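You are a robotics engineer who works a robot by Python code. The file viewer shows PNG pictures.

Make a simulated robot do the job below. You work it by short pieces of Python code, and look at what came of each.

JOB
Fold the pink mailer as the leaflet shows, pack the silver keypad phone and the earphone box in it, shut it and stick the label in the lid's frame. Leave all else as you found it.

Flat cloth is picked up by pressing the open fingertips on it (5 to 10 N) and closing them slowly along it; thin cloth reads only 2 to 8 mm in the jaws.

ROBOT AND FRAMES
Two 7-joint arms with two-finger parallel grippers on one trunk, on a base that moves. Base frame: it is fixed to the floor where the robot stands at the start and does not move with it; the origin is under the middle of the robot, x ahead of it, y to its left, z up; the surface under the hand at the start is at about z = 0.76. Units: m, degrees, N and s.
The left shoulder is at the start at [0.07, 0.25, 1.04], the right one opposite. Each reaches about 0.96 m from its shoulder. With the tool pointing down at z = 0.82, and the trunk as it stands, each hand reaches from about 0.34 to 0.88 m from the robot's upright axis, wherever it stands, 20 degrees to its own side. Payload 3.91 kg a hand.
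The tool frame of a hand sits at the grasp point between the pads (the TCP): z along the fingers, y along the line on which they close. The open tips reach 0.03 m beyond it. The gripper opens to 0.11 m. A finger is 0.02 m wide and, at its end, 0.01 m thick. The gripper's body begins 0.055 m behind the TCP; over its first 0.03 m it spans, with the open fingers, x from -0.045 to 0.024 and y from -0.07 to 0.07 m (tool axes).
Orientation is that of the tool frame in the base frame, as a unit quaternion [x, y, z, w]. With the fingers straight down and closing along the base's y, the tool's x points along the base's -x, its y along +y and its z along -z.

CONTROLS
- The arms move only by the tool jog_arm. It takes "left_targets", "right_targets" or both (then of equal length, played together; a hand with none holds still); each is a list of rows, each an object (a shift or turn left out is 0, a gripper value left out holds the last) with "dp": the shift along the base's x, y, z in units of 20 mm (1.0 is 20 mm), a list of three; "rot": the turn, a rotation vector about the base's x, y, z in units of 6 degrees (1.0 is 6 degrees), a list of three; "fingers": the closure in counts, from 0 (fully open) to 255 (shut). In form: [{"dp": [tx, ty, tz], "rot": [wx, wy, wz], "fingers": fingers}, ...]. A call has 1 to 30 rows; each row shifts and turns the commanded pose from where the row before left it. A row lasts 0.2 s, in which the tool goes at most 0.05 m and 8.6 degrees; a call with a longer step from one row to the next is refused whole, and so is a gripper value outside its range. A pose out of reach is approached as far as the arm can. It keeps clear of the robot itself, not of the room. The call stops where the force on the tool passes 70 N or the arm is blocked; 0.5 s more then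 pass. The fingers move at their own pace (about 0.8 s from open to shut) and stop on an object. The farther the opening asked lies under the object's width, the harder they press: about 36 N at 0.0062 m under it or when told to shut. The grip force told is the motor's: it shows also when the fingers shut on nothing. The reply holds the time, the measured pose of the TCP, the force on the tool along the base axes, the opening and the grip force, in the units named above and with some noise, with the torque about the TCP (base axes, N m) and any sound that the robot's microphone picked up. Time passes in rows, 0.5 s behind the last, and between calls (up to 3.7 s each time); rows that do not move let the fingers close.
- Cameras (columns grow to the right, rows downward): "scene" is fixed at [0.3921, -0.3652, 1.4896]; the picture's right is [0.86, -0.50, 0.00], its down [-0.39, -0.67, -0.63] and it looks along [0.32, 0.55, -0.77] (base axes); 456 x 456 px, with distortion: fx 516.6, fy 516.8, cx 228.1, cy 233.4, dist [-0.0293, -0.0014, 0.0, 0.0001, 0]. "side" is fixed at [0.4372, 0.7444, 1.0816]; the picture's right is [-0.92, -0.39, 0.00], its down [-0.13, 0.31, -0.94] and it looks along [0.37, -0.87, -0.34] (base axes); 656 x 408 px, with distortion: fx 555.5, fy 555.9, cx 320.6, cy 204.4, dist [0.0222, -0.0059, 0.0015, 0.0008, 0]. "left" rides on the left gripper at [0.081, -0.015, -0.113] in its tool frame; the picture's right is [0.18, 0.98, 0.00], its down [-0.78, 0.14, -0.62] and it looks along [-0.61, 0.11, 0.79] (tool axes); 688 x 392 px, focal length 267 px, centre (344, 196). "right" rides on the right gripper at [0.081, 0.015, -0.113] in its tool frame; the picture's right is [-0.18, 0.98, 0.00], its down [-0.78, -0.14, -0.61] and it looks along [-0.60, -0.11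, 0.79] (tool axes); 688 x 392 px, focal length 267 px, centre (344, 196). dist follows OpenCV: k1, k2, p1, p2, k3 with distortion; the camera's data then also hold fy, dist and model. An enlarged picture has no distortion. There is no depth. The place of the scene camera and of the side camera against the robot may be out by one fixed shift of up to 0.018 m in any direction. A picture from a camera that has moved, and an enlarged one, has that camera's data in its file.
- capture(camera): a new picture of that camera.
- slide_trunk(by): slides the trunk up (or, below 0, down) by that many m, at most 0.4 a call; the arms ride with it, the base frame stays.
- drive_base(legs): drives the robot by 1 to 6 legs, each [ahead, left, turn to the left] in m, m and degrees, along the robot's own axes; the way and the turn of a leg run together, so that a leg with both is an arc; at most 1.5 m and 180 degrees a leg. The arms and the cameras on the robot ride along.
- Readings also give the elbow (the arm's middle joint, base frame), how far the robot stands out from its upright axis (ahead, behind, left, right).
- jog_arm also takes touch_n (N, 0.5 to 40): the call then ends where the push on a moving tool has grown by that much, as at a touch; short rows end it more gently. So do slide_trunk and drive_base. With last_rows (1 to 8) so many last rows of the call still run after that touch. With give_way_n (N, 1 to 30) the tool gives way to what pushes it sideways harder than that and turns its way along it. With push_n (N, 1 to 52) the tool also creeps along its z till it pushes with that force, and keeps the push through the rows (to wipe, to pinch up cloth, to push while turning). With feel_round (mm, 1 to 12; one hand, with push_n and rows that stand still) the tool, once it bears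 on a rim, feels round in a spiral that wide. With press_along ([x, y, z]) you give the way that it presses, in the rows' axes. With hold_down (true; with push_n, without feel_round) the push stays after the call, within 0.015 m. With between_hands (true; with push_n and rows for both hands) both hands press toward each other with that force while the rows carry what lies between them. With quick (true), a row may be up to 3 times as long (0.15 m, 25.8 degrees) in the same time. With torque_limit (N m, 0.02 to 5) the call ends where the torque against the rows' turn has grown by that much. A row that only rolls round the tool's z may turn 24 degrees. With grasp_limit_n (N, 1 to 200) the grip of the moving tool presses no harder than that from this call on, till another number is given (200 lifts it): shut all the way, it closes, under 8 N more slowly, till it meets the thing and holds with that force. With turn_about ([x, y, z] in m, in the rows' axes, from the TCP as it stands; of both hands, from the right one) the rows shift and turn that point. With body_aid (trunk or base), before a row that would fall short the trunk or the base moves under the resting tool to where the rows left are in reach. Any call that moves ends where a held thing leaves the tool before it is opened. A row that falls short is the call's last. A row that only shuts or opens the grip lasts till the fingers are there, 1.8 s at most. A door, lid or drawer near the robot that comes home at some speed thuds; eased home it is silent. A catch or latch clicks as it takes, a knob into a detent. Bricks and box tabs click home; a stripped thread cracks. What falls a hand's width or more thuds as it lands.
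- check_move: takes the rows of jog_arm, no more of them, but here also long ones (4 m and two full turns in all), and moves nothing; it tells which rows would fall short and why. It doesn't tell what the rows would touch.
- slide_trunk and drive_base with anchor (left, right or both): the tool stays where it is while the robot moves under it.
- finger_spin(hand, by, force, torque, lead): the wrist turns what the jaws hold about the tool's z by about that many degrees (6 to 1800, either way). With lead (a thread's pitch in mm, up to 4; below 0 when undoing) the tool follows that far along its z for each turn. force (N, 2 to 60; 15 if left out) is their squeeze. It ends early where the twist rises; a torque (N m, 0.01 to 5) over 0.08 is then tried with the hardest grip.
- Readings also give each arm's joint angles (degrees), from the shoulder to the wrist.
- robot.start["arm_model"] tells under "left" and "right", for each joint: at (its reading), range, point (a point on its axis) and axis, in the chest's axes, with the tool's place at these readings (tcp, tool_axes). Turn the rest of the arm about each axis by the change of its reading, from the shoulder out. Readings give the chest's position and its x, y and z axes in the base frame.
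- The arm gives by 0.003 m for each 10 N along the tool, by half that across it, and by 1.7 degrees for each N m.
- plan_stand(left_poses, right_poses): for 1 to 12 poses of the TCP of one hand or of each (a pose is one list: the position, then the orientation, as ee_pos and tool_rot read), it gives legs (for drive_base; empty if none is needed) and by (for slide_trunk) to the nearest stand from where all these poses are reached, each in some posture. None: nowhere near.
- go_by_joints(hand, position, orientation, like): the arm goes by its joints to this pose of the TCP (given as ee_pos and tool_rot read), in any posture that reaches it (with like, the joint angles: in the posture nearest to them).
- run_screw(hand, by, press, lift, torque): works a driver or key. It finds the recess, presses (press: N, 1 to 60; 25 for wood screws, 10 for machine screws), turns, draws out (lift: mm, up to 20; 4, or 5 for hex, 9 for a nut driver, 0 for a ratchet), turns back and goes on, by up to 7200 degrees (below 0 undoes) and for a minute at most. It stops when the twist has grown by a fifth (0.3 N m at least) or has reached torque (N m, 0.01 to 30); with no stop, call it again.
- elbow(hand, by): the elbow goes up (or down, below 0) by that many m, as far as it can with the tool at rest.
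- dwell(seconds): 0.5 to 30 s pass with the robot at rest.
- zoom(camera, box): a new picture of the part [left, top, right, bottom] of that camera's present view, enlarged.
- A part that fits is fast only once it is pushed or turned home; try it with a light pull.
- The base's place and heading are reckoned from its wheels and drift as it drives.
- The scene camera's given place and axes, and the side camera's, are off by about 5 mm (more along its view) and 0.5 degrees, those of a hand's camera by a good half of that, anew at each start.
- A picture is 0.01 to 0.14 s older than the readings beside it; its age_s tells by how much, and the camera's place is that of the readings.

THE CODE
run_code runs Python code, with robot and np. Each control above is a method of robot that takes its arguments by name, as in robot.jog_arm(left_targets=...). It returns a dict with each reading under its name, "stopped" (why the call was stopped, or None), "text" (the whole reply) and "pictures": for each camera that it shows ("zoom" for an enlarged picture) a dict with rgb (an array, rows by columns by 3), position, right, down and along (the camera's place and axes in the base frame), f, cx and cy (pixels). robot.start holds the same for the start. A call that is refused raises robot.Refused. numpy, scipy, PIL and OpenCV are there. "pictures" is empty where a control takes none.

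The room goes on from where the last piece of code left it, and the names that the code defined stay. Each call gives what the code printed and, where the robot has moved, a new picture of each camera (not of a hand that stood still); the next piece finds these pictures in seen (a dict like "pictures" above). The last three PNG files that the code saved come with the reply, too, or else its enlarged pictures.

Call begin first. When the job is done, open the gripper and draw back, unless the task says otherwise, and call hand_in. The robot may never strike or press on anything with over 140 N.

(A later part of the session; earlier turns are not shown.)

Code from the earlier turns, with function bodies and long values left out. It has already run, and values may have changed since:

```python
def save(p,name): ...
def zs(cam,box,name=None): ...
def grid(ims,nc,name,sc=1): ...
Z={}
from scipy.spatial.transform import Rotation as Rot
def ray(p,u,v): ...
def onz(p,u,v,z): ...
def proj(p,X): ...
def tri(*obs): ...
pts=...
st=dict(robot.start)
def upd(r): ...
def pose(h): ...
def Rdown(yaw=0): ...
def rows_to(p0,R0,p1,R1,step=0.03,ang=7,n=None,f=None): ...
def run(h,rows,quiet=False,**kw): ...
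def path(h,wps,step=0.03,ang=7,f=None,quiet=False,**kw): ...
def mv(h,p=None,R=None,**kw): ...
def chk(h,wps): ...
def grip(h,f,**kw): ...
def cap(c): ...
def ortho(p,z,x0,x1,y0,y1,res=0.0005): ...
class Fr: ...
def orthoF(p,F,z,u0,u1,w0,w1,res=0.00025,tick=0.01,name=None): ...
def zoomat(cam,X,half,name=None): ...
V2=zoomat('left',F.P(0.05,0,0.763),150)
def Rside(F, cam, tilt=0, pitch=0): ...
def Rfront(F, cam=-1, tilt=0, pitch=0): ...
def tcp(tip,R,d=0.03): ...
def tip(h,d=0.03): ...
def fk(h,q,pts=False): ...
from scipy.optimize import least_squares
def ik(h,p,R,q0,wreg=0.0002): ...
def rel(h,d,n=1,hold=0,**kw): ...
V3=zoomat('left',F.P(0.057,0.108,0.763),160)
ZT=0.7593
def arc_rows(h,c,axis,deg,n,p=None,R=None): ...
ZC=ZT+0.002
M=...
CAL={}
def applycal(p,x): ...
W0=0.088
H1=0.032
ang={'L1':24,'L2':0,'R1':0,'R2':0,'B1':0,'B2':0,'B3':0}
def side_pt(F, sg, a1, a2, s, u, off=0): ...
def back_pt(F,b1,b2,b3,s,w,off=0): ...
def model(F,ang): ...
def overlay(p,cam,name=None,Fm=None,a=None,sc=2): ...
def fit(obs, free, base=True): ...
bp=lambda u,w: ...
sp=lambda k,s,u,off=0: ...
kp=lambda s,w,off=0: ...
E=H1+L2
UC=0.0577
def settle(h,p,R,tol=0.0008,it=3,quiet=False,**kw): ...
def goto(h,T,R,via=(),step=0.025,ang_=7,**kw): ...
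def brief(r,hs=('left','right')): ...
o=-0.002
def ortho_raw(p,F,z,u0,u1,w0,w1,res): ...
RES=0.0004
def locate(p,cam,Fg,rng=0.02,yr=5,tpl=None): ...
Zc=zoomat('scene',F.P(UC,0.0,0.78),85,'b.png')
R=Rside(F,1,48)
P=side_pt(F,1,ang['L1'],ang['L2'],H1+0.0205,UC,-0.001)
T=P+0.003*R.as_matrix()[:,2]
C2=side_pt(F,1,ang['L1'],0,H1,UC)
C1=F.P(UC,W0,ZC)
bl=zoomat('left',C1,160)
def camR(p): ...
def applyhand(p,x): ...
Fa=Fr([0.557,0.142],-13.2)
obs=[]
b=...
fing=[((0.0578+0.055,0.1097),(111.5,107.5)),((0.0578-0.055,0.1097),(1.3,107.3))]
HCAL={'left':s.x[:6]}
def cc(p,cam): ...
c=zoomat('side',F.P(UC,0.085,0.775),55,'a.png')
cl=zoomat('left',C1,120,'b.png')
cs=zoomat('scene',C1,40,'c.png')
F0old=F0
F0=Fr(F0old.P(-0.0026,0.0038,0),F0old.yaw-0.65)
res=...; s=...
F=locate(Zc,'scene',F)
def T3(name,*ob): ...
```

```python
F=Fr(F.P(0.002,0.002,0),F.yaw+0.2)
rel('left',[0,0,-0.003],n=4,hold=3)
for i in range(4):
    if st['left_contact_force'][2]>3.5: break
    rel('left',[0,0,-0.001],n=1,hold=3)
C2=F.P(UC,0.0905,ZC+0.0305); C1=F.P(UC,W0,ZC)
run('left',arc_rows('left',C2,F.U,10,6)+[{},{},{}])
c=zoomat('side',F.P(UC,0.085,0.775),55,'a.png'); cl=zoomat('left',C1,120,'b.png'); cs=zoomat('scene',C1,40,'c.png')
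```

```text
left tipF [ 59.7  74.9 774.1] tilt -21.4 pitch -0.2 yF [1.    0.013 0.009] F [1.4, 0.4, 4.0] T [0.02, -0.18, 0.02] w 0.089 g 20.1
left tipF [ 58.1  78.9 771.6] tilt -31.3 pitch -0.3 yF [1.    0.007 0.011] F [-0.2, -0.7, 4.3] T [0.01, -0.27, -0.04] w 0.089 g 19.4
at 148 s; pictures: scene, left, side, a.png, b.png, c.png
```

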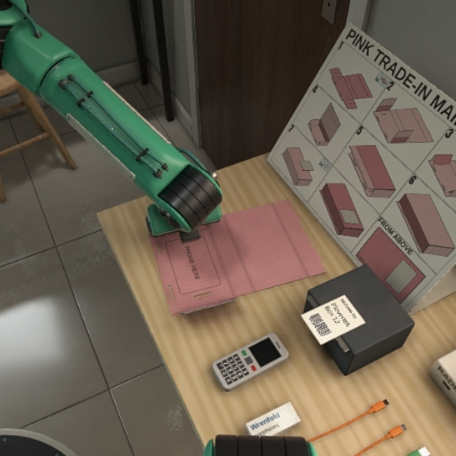

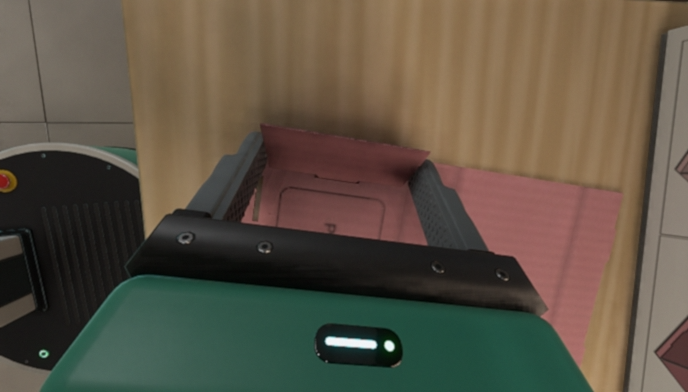

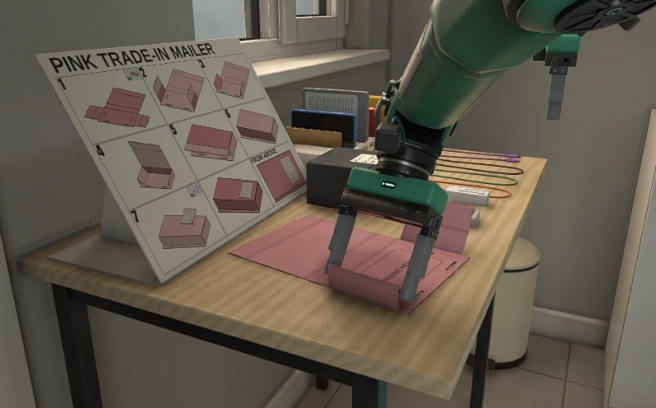

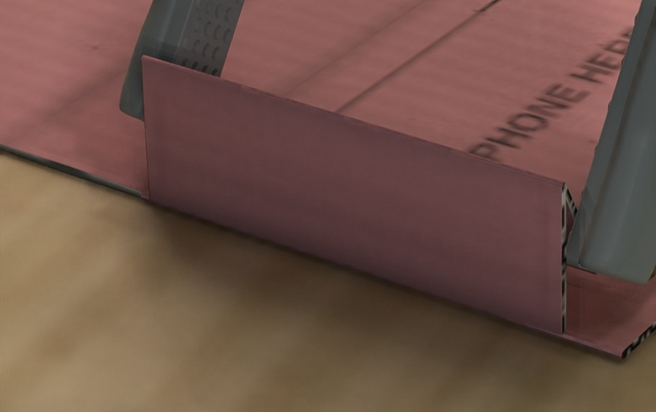

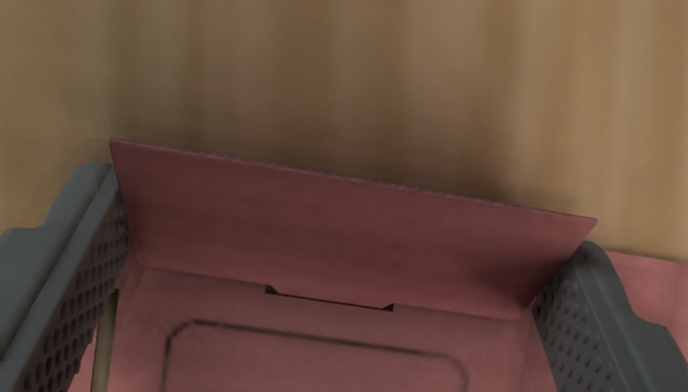

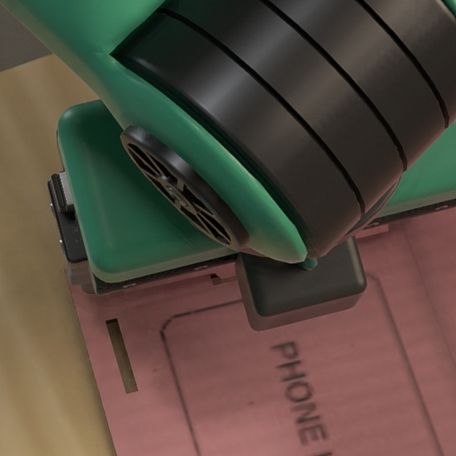

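```python
ims=[]
for i in range(3):
    r=run('left',arc_rows('left',C1,F.U,4,3)+[{},{},{}])
    ims.append(zoomat('left',C1,120)['rgb']); ims.append(zoomat('side',F.P(UC,0.085,0.775),55)['rgb'])
    if 'click' in r['text'] or st['left_contact_force'][2]>12: break
grid(ims,2,'a.png')
```

```text
left tipF [ 57.   77.3 771.5] tilt -35.6 pitch -0.4 yF [1.    0.006 0.013] F [-0.1, 0.2, 3.8] T [0.04, -0.21, -0.01] w 0.089 g 20.2
  >> ['heard: click']
at 149 s; pictures: scene, left, side, a.png
```

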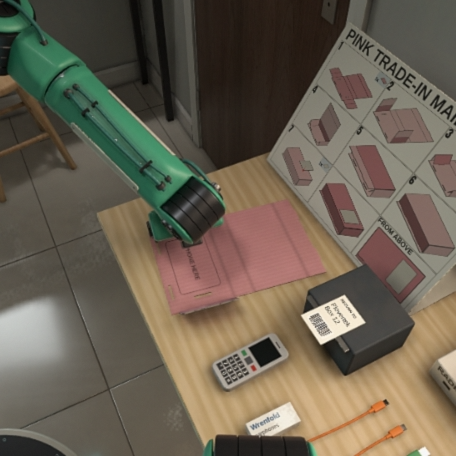

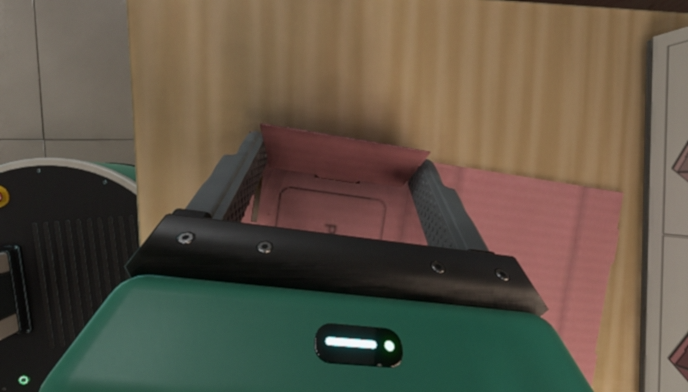

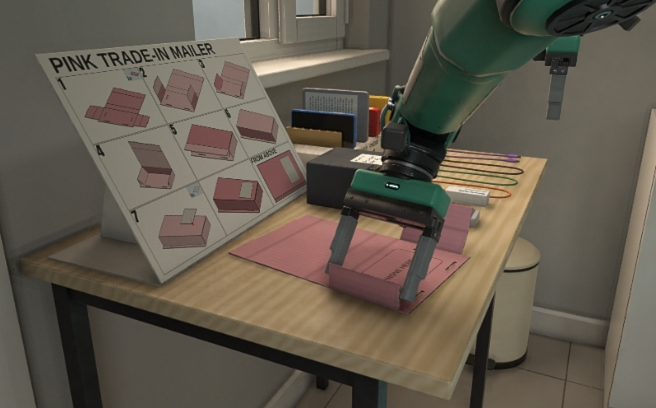

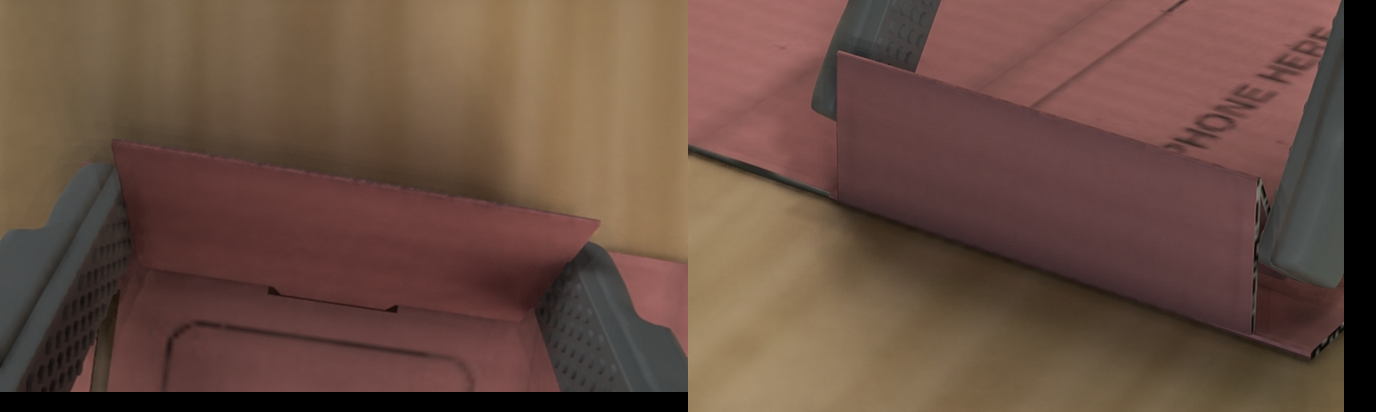

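```python
run('left',arc_rows('left',C1,F.U,2,2)+[{},{}])
grip('left',0); run('left',[{},{}])
goto('left',F.P(UC,0.05,0.85),Rside(F,1,-25),it=0)
goto('left',F.P(UC,0.16,0.89),Rside(F,1,10),it=0)
Zs=zoomat('side',F.P(UC,0.03,0.78),105,'a.png'); Zc=zoomat('scene',F.P(UC,0.0,0.78),85,'b.png')
F=locate(Zc,'scene',F)
```

```text
left tipF [ 58.9  78.7 770.3] tilt -37.5 pitch -0.4 yF [1.    0.006 0.014] F [-0.6, 2.0, 4.6] T [0.04, -0.16, 0.08] w 0.089 g 19.8
left tipF [ 58.7  77.8 771.6] tilt -37.3 pitch -0.1 yF [1.    0.008 0.009] F [0.2, -0.3, -0.1] T [-0.02, 0.01, 0.02] w 0.1101 g 0.1
left tipF [ 58.8  77.9 771.6] tilt -37.2 pitch -0.1 yF [1.    0.009 0.008] F [0.7, 0.6, 0.5] T [0.01, -0.01, 0.03] w 0.1101 g 0.0
left tipF [ 56.1  50.9 848.1] tilt -25.0 pitch -0.1 yF [ 1.    -0.002  0.002] F [0.3, -0.8, 0.0] T [-0.02, 0.03, -0.04] w 0.1101 g 0.0
left tipF [ 58.2 160.8 888.8] tilt 9.9 pitch -0.0 yF [ 1.    -0.009  0.002] F [-0.3, 0.3, 0.5] T [-0.02, -0.01, 0.0] w 0.1101 g 0.0
locate scene score 0.93 d [0.  0.4] yaw -13.1
at 155 s; pictures: scene, left, side, a.png, b.png
```

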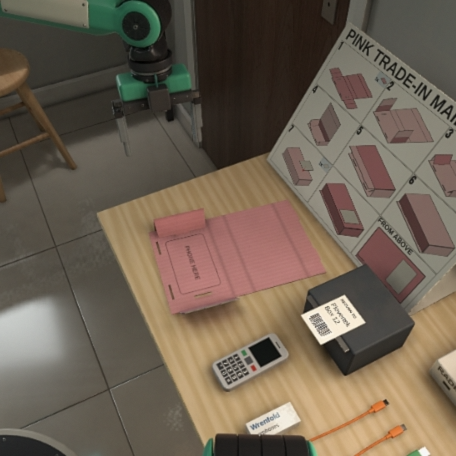

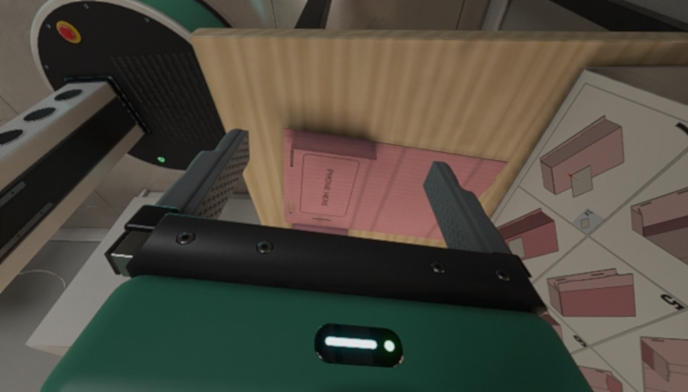

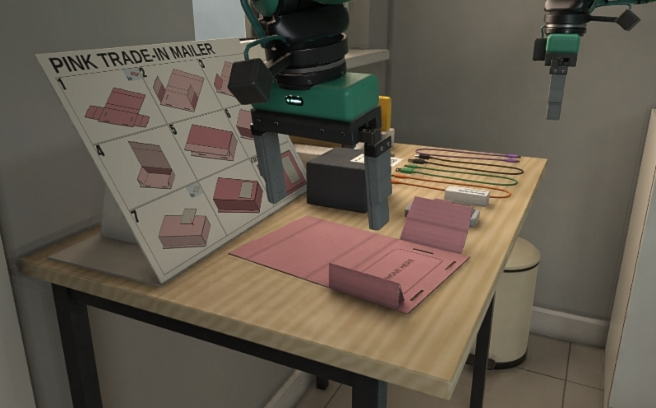

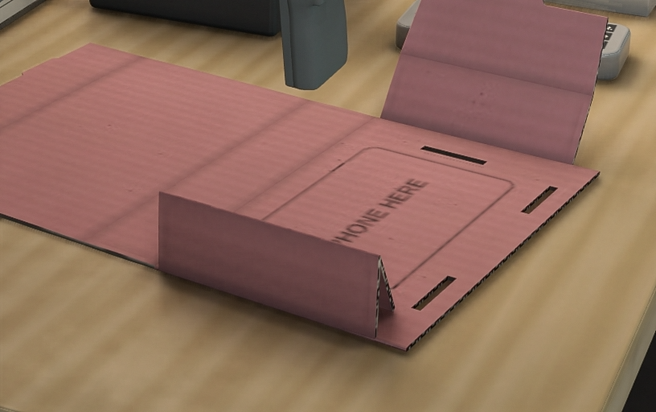

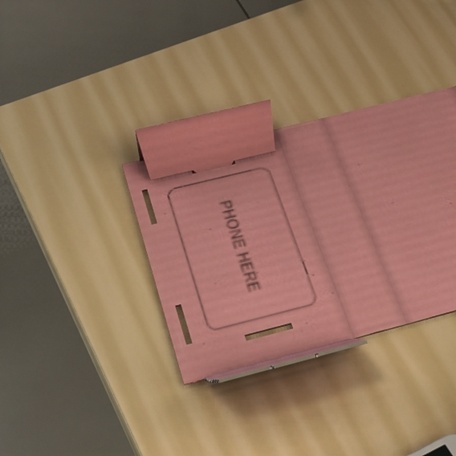

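```python
pr=cap('right'); 
for uv in [(15,0),(65,75),(100,190)]: print('wall foot',onz(pr,*uv,0))
A=zs('scene',[200,320,320,440],'a.png'); B=zs('side',[395,170,505,240],'b.png'); save(pr,'c.png')
```

```text
wall foot [ 0.2107 -1.3117  0.    ]
wall foot [ 0.4311 -1.3362  0.    ]
wall foot [ 0.9166 -1.5936  0.    ]
at 155 s; pictures: a.png, b.png, c.png
```

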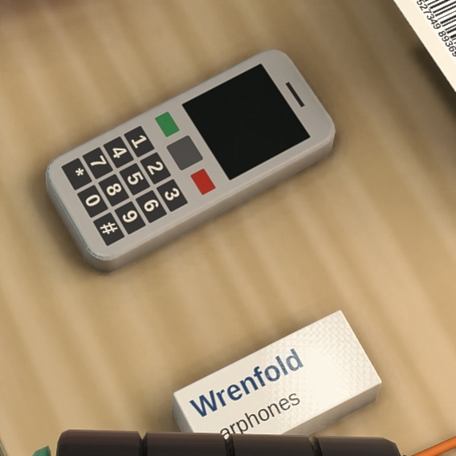

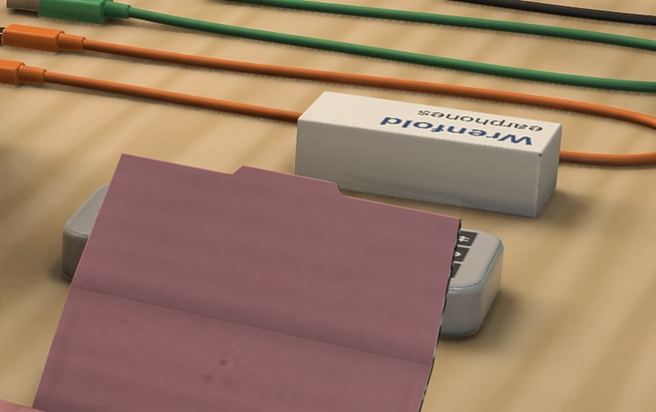

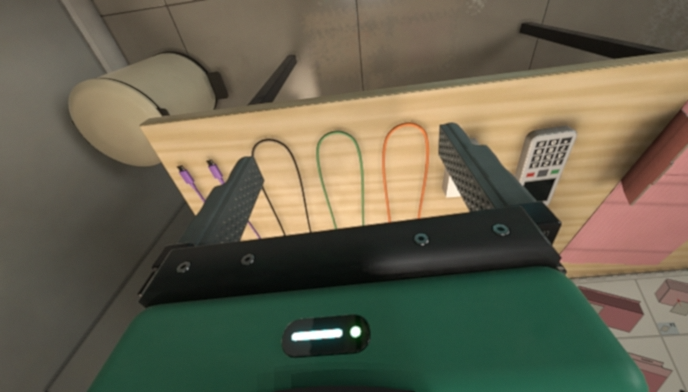

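```python
def TW(name,*ob):
    X,e=tri(*[(cc(p,cam),u,v) for p,cam,u,v in ob]); print(name,X,'h %.1f'%((X[2]-ZT)*1000),'F',(F.inv(X)[:2]*1000).round(1),e); return X
e1=TW('box far left',(A,'scene',340,311),(B,'side',298,121))
e2=TW('box far right',(A,'scene',381,382),(B,'side',324,92))
e3=TW('box near left',(A,'scene',173,392),(B,'side',541,152))
print(np.linalg.norm(e1-e2),np.linalg.norm(e1-e3))
TW('hash',(A,'scene',109,228),(B,'side',465,238))
mv('right',[0.42,-0.40,0.95]); print(st['right_elbow'],st['stands out'])
```

```text
box far left [ 0.5973 -0.1637  0.7792] h 19.9 F [ 122.  -283.1] [0.001, 0.001]
box far right [ 0.5951 -0.1925  0.7798] h 20.5 F [ 126.3 -311.7] [0.001, 0.001]
box near left [ 0.529  -0.1583  0.78  ] h 20.7 F [  54.2 -293.4] [0.0013, 0.0013]
0.028884195867903355 0.0685511151650695
hash [ 0.5406 -0.0924  0.7753] h 16.0 F [  50.6 -226.6] [0.0017, 0.0017]
right tipF [   3.3 -554.8  920.8] tilt -0.1 pitch 0.0 yF [-0.227  0.974  0.002] F [0.0, 0.4, -1.0] T [-0.02, -0.01, 0.01] w 0.1099 g 0.1
[0.1385, -0.6441, 1.18] [0.708, 0.29, 0.611, 0.72]
at 156 s; pictures: scene, right, side
```

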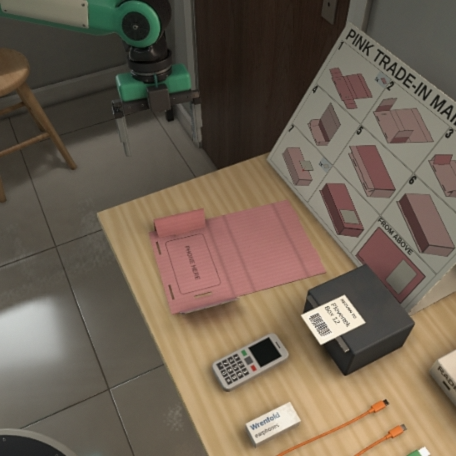

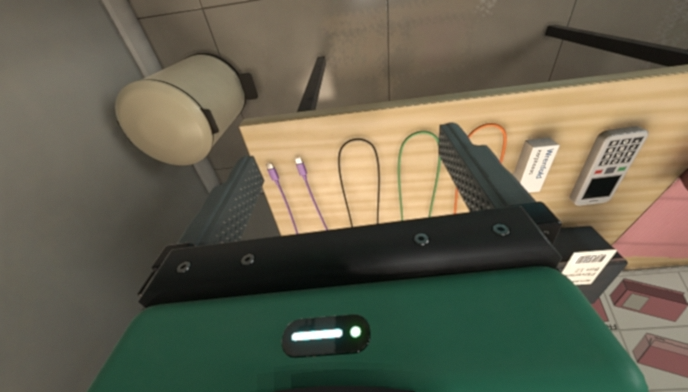

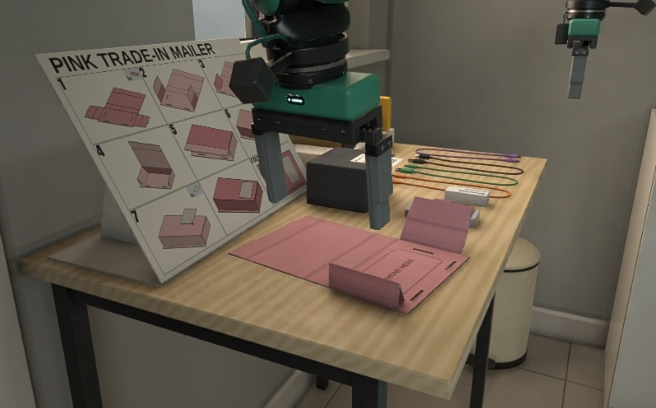

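```python
ang['L1']=95; ang['L2']=145
Fm,a_=fit([(Zc,'scene',sp('R',E,.1008,-0.001),366,342),(Zs,'side',sp('R',E,.0148),607,17),(Zs,'side',sp('R',H1,.012),597,93)],['R1'],base=False); ang.update(a_)
goto('left',F.P(0.03,0.08,0.92),Rfront(F),it=0,step=0.03,ang_=8)
goto('left',F.P(UC,-0.09,0.88),Rside(F,-1,-10),it=0,step=0.03,ang_=8)
R=Rside(F,-1,-38); T=side_pt(F,-1,ang['R1'],0,H1+0.009,UC,-0.001)
goto('left',T-0.04*R.as_matrix()[:,2],R,it=0)
goto('left',T,R); print(st['left_joint angles'],st['left_elbow'])
zoomat('left',T,200,'a.png'); zoomat('side',T,70,'b.png');
```

```text
fit du,dw,dyaw [-0.0003 -0.0002 -0.0001] {'R1': np.float64(56.8)} res 6.0
left tipF [ 32.5  79.6 920.1] tilt 0.1 pitch -0.1 yF [-0.006  1.    -0.002] F [0.1, 0.7, -0.5] T [0.0, 0.04, 0.01] w 0.1101 g 0.0
left tipF [ 56.2 -91.2 880.3] tilt -10.1 pitch 0.2 yF [-1.    -0.005  0.003] F [-1.0, -0.5, -0.1] T [-0.02, 0.0, -0.01] w 0.1101 g 0.0
left tipF [  57.9 -137.   827.9] tilt -37.9 pitch -0.3 yF [-1.     0.008  0.   ] F [0.3, -0.1, 0.4] T [0.05, 0.01, 0.03] w 0.1101 g 0.1
left tipF [  56.5 -112.4  795.7] tilt -38.1 pitch -0.0 yF [-1.    -0.001 -0.001] F [0.0, -0.3, 0.6] T [0.01, -0.04, 0.02] w 0.1101 g 0.1
[75.0, -0.8, -107.1, 74.2, 64.2, -105.1, 157.0] [0.4548, 0.2243, 1.1022]
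at 166 s; pictures: scene, left, side, a.png, b.png
```

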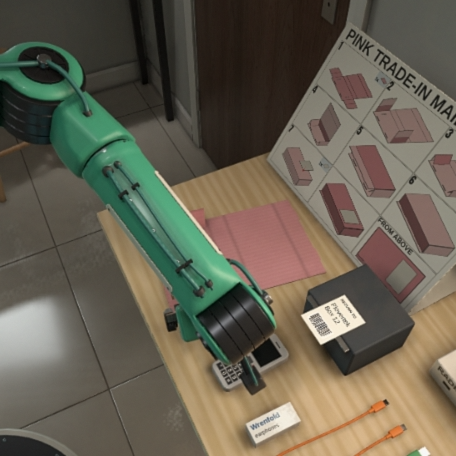

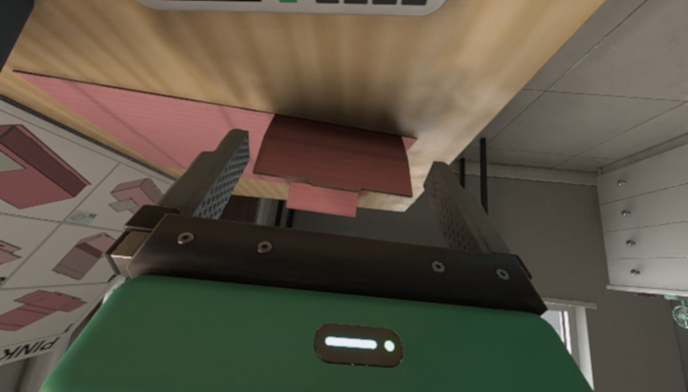

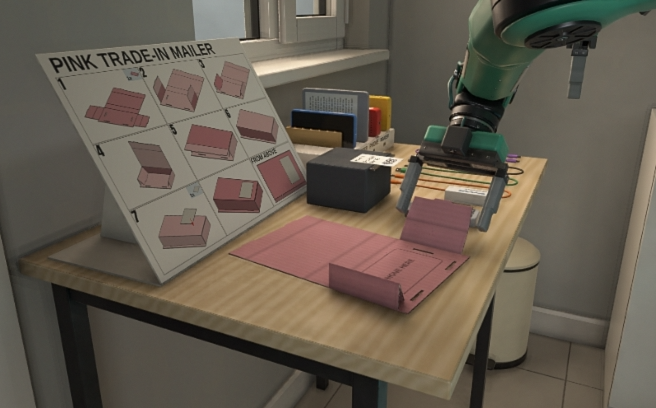

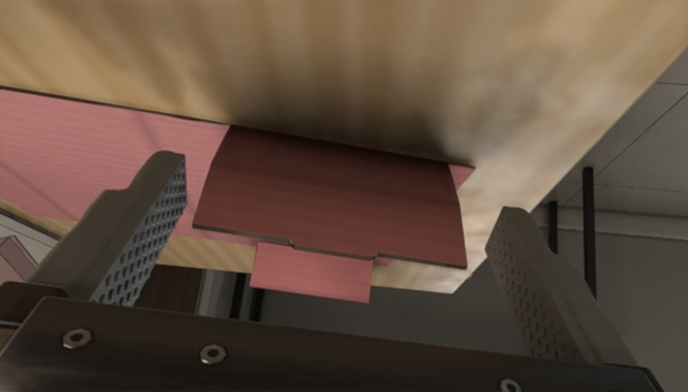

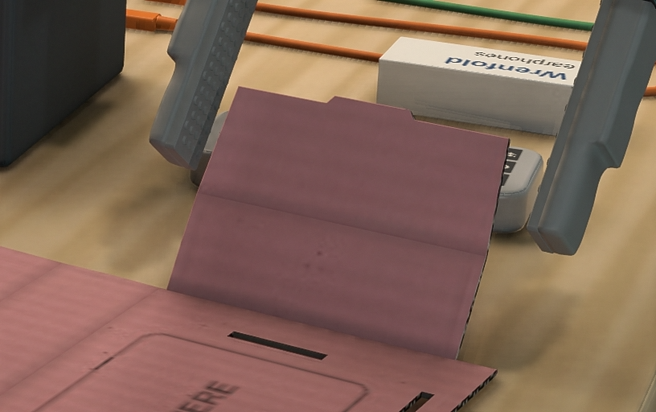

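```python
rel('left',0.0012*F.U,hold=1,quiet=True)
grip('left',255,grasp_limit_n=27); run('left',[{},{}])
assert 0.08<st['left_width']<0.1
C2=side_pt(F,-1,ang['R1'],0,0.031,UC)
run('left',arc_rows('left',C2,-F.U,45,15)+[{},{}])
a=zoomat('side',F.P(UC,-0.05,0.78),100); al=zoomat('left',C2,160); ac=zoomat('scene',F.P(UC,-0.04,0.78),80)
grid([a['rgb'],al['rgb'],ac['rgb']],2,'a.png')
```

```text
left tipF [  57.3 -111.3  794.2] tilt -38.4 pitch 0.3 yF [-1.    -0.001  0.006] F [-0.3, -0.7, 0.6] T [0.05, 0.06, 0.01] w 0.0891 g 24.6
left tipF [  57.2 -111.4  794.2] tilt -38.4 pitch 0.3 yF [-1.    -0.001  0.006] F [-0.2, -0.7, 0.7] T [0.04, 0.09, -0.01] w 0.0891 g 24.1
left tipF [  58.8 -104.7  798.3] tilt 6.7 pitch 0.2 yF [-1.    -0.003  0.004] F [-1.8, -0.1, 3.1] T [0.07, 0.17, 0.03] w 0.089 g 24.6
at 172 s; pictures: scene, left, side, a.png
```

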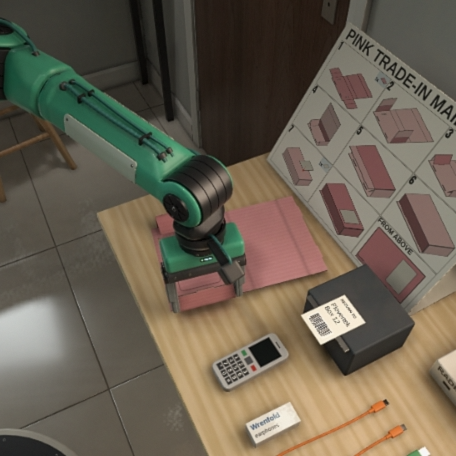

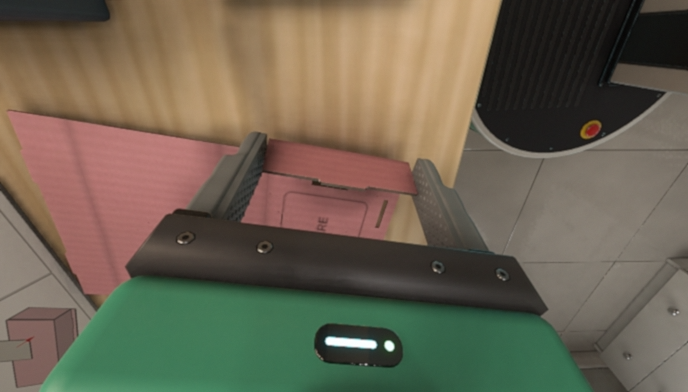

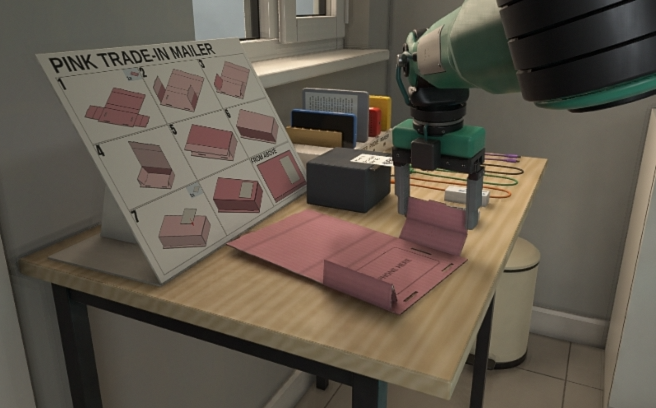

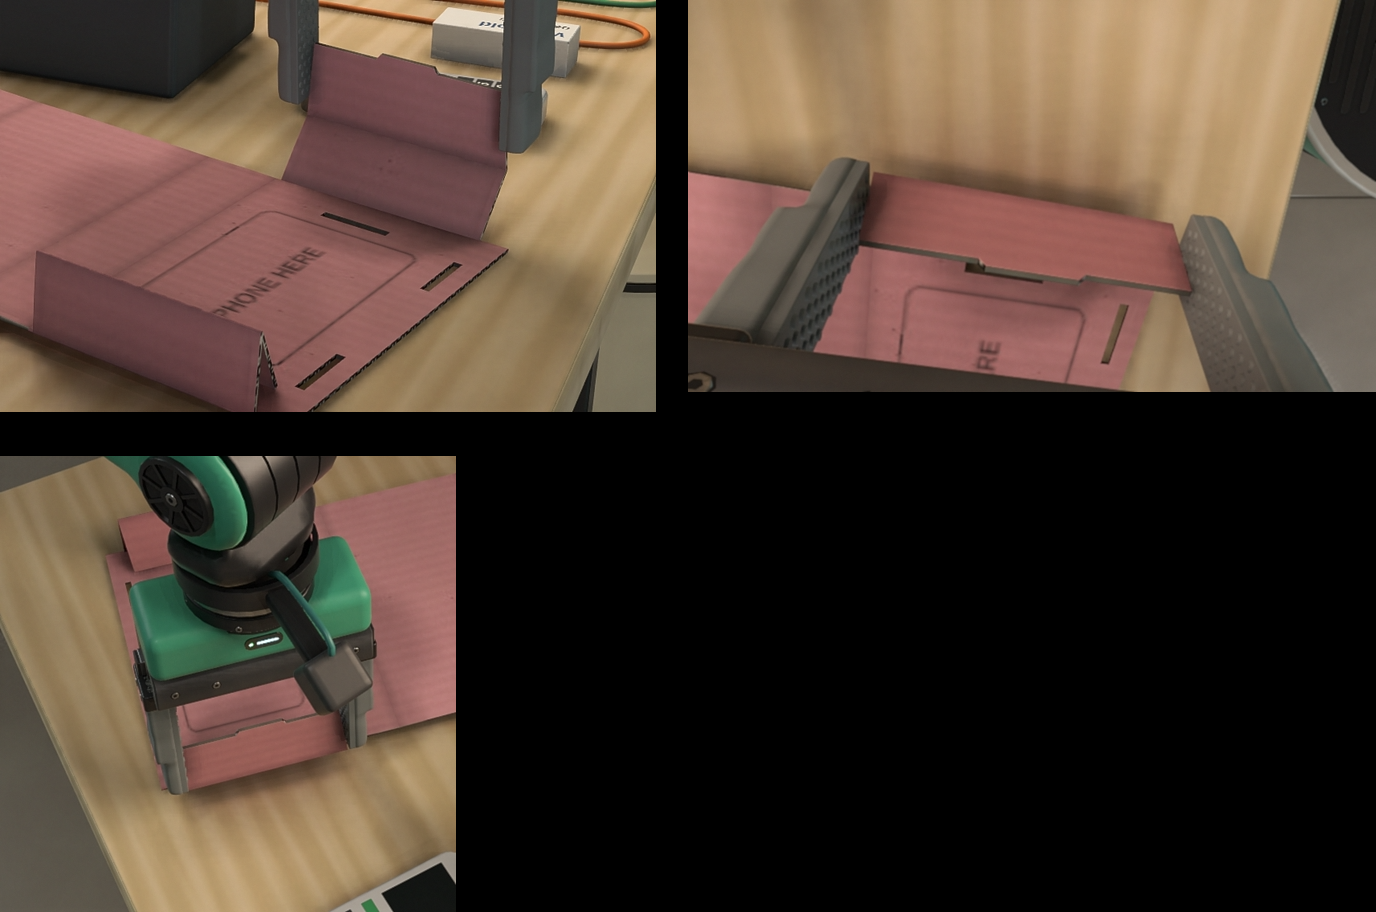

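```python
run('left',arc_rows('left',C2+[0,0,0.001],-F.U,43,15)+[{},{}])
a=zoomat('side',F.P(UC,-0.05,0.78),100,'c.png')
grip('left',0); run('left',[{},{}])
goto('left',F.P(UC,-0.05,0.85),Rside(F,-1,35),it=0)
goto('left',F.P(UC-0.03,0.08,0.94),Rside(F,-1,35),it=0)
Zs=zoomat('side',F.P(UC,-0.07,0.78),70,'a.png'); Zc=zoomat('scene',F.P(UC,0.0,0.78),85,'b.png')
F=locate(Zc,'scene',F)
```

```text
left tipF [ 57.6 -97.  796.8] tilt 50.1 pitch 0.0 yF [-1.    -0.003  0.004] F [-0.7, -0.9, 2.6] T [0.0, 0.19, 0.03] w 0.089 g 23.9
left tipF [ 57.7 -98.1 794.1] tilt 49.5 pitch -0.4 yF [-1.    -0.006 -0.004] F [-0.1, 0.7, -0.7] T [0.06, 0.02, 0.01] w 0.1102 g 0.0
left tipF [ 57.7 -98.1 794.3] tilt 49.5 pitch -0.2 yF [-1.    -0.002 -0.003] F [0.0, 0.5, -0.5] T [0.0, 0.02, 0.0] w 0.1102 g 0.0
left tipF [ 57.2 -48.1 850.9] tilt 35.2 pitch 0.2 yF [-1.    -0.     0.003] F [1.3, -0.1, 0.9] T [0.02, 0.0, -0.02] w 0.1102 g 0.0
left tipF [ 28.   79.5 939.6] tilt 35.2 pitch 0.2 yF [-1.    -0.     0.003] F [0.7, 0.7, 0.4] T [-0.04, -0.02, -0.02] w 0.1102 g 0.1
locate scene score 0.88 d [-0.8  5.6] yaw -13.1
at 179 s; pictures: scene, left, side, c.png, a.png, b.png
```

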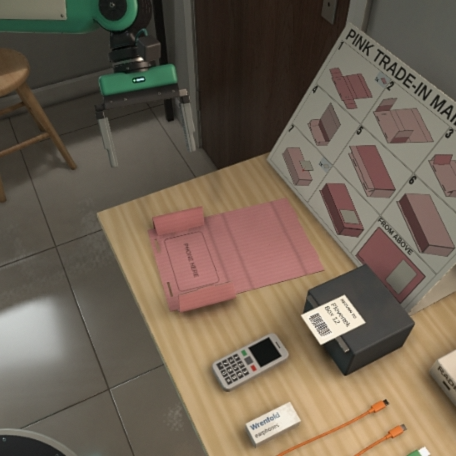

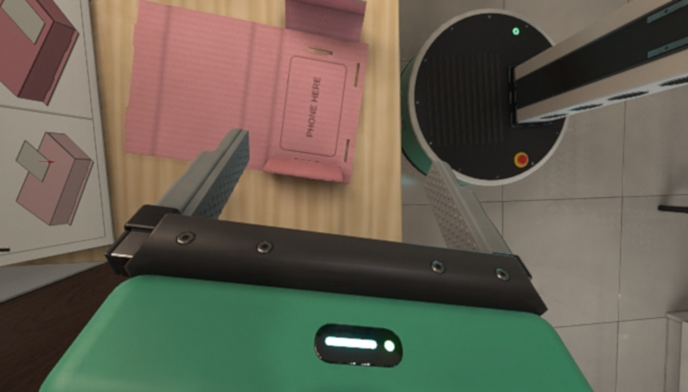

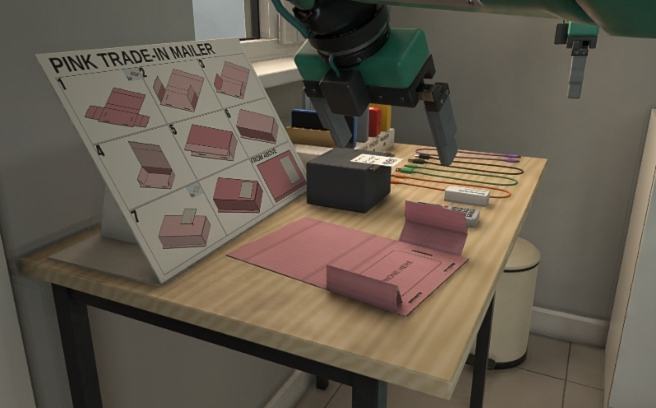

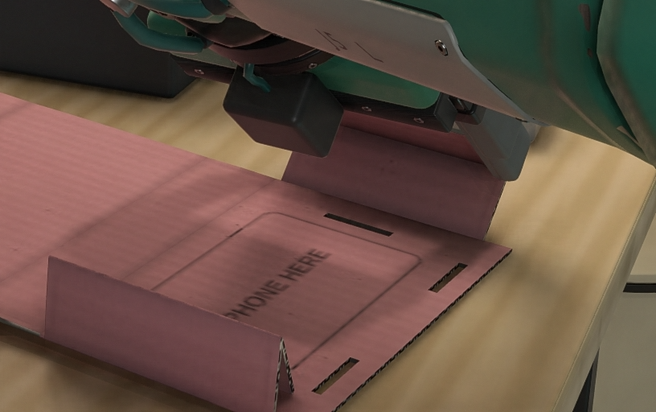

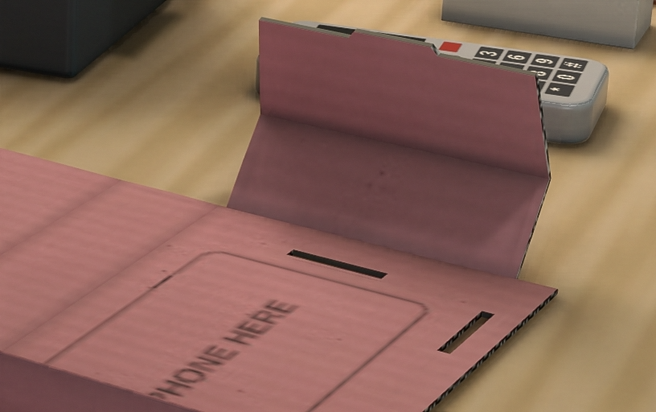

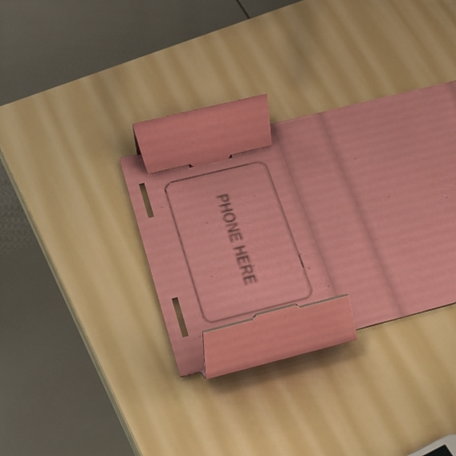

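```python
ang['R2']=60
Fm,a_=fit([(Zs,'side',sp('R',E,.1008),259,20),(Zs,'side',sp('R',H1,.1035),260,115),(Zs,'side',sp('R',H1,.012),548,179),(Zs,'side',sp('R',E,.0148),535,77),(Zc,'scene',sp('R',E,.1008,o),348,296),(Zc,'scene',sp('R',E,.0148,o),203,333),(Zc,'scene',sp('R',H1,.012,o),206,378),(Zc,'scene',sp('R',H1,.1035,o),356,339)],['R1','R2'],base=False)
ang.update(a_)
goto('left',F.P(UC,-0.09,0.88),Rside(F,-1,-10),it=0,step=0.03,ang_=8)
R=Rside(F,-1,-40); P=side_pt(F,-1,ang['R1'],ang['R2'],H1+0.020,UC,-0.001); T=P+0.005*R.as_matrix()[:,2]
goto('left',T-0.035*R.as_matrix()[:,2],R,it=0)
goto('left',T,R); print(st['left_joint angles'],st['left_elbow'])
zoomat('left',T,200,'a.png'); zoomat('side',T,70,'b.png');
```

```text
fit du,dw,dyaw [-0.0004  0.0003 -0.0001] {'R1': np.float64(50.3), 'R2': np.float64(56.4)} res 3.8
left tipF [ 57.6 -90.7 881.7] tilt -10.0 pitch 0.1 yF [-1.     0.006  0.002] F [-0.2, -0.4, 0.7] T [0.02, 0.01, 0.01] w 0.1102 g 0.1
left tipF [  57.4 -124.4  828.1] tilt -40.4 pitch -0.1 yF [-1.     0.003 -0.001] F [0.2, 0.0, 0.6] T [-0.01, -0.01, 0.0] w 0.1102 g 0.0
left tipF [ 57.9 -99.9 802. ] tilt -39.9 pitch -0.2 yF [-1.     0.003 -0.002] F [0.2, -1.1, 0.9] T [0.0, -0.02, -0.02] w 0.1102 g 0.0
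[75.5, 0.6, -107.4, 75.7, 63.5, -106.4, 156.7] [0.4567, 0.2344, 1.1032]
at 185 s; pictures: scene, left, side, a.png, b.png
```

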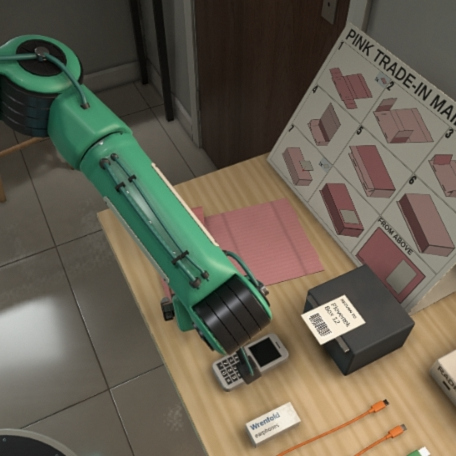

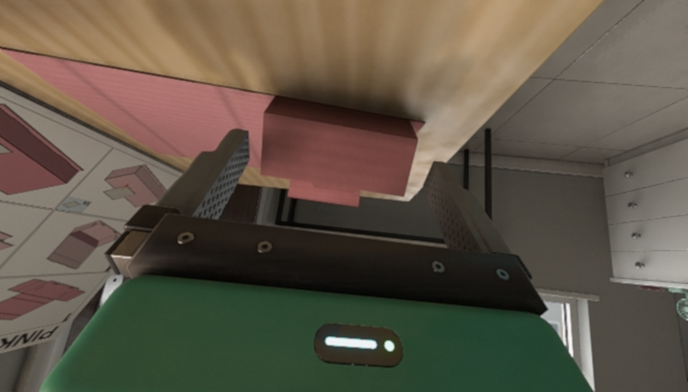

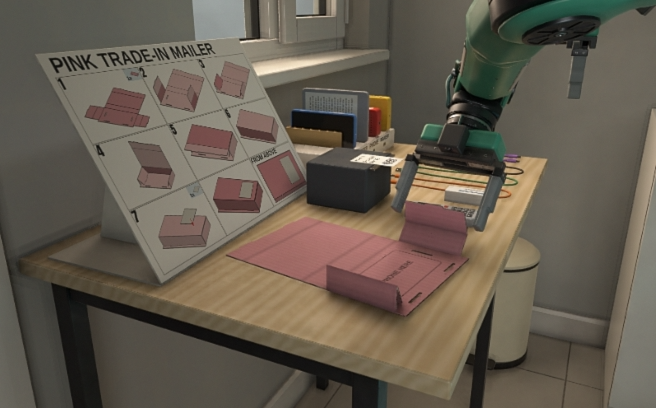

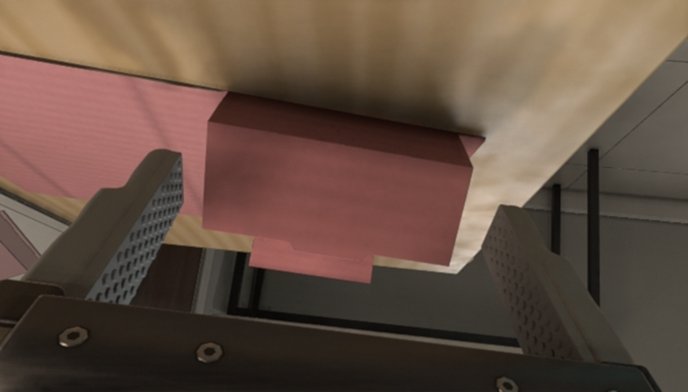

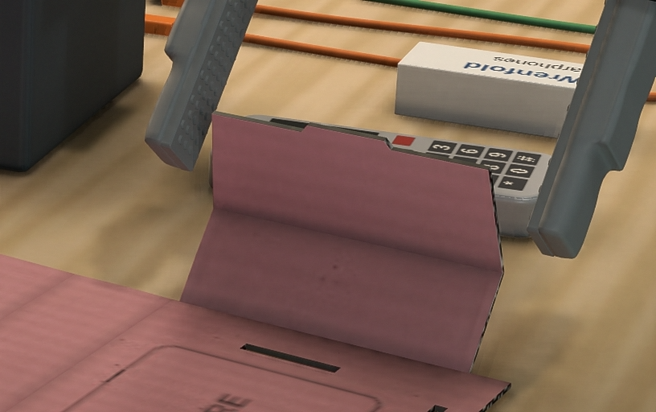

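```python
grip('left',255,grasp_limit_n=21); run('left',[{},{}])
assert 0.08<st['left_width']<0.1
C2=side_pt(F,-1,ang['R1'],0,0.031,UC)
run('left',arc_rows('left',C2,-F.U,46,15)+[{},{}])
al=zoomat('left',C2,160); ac=zoomat('scene',F.P(UC,-0.06,0.78),60)
run('left',arc_rows('left',C2,-F.U,45,15)+[{},{}])
bl=zoomat('left',C2,160); bc=zoomat('scene',F.P(UC,-0.06,0.78),60)
grid([al['rgb'],ac['rgb'],bl['rgb'],bc['rgb']],2,'c.png')
grip('left',0); run('left',[{},{}])
goto('left',F.P(UC,-0.05,0.85),Rside(F,-1,35),it=0)
goto('left',F.P(UC-0.03,0.08,0.94),Rside(F,-1,35),it=0)
Zs=zoomat('side',F.P(UC,-0.07,0.78),70,'a.png'); Zc=zoomat('scene',F.P(UC,0.0,0.78),85,'b.png')
F=locate(Zc,'scene',F)
```

```text
left tipF [ 58.  -99.7 802.3] tilt -39.9 pitch -0.1 yF [-1.     0.002 -0.001] F [0.0, 0.0, -0.3] T [0.0, 0.03, 0.0] w 0.0884 g 19.7
left tipF [ 58.  -99.7 802.3] tilt -40.0 pitch -0.1 yF [-1.     0.004  0.   ] F [-0.6, -0.6, 0.2] T [0.04, 0.04, 0.01] w 0.0884 g 19.6
left tipF [ 55.6 -90.5 792.4] tilt 6.2 pitch -0.1 yF [-1.    -0.003 -0.001] F [-0.5, -1.4, 2.8] T [0.03, 0.18, 0.03] w 0.0884 g 19.5
left tipF [ 56.7 -88.  778.5] tilt 51.0 pitch -0.1 yF [-1.    -0.002  0.   ] F [-0.6, 0.0, 3.1] T [-0.12, 0.04, -0.02] w 0.0884 g 19.3
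left tipF [ 56.6 -88.2 777.3] tilt 50.9 pitch -0.0 yF [-1.    -0.003  0.002] F [-0.2, 0.5, 0.2] T [0.0, 0.0, 0.0] w 0.1095 g 0.0
left tipF [ 56.6 -88.2 777.4] tilt 50.9 pitch -0.0 yF [-1.    -0.003  0.002] F [-0.7, 0.9, -0.2] T [0.02, 0.05, 0.01] w 0.1095 g 0.1
left tipF [ 58.  -50.7 850.2] tilt 34.9 pitch -0.4 yF [-1.    0.   -0.01] F [0.3, -0.3, -0.1] T [-0.01, 0.03, -0.03] w 0.1095 g 0.1
left tipF [ 26.8  80.1 940.1] tilt 35.4 pitch 0.2 yF [-1.     0.001  0.002] F [-1.0, -0.1, -0.3] T [0.03, 0.0, -0.02] w 0.1095 g 0.0
locate scene score 0.87 d [-1.6 -6. ] yaw -13.3
at 199 s; pictures: scene, left, side, c.png, a.png, b.png
```

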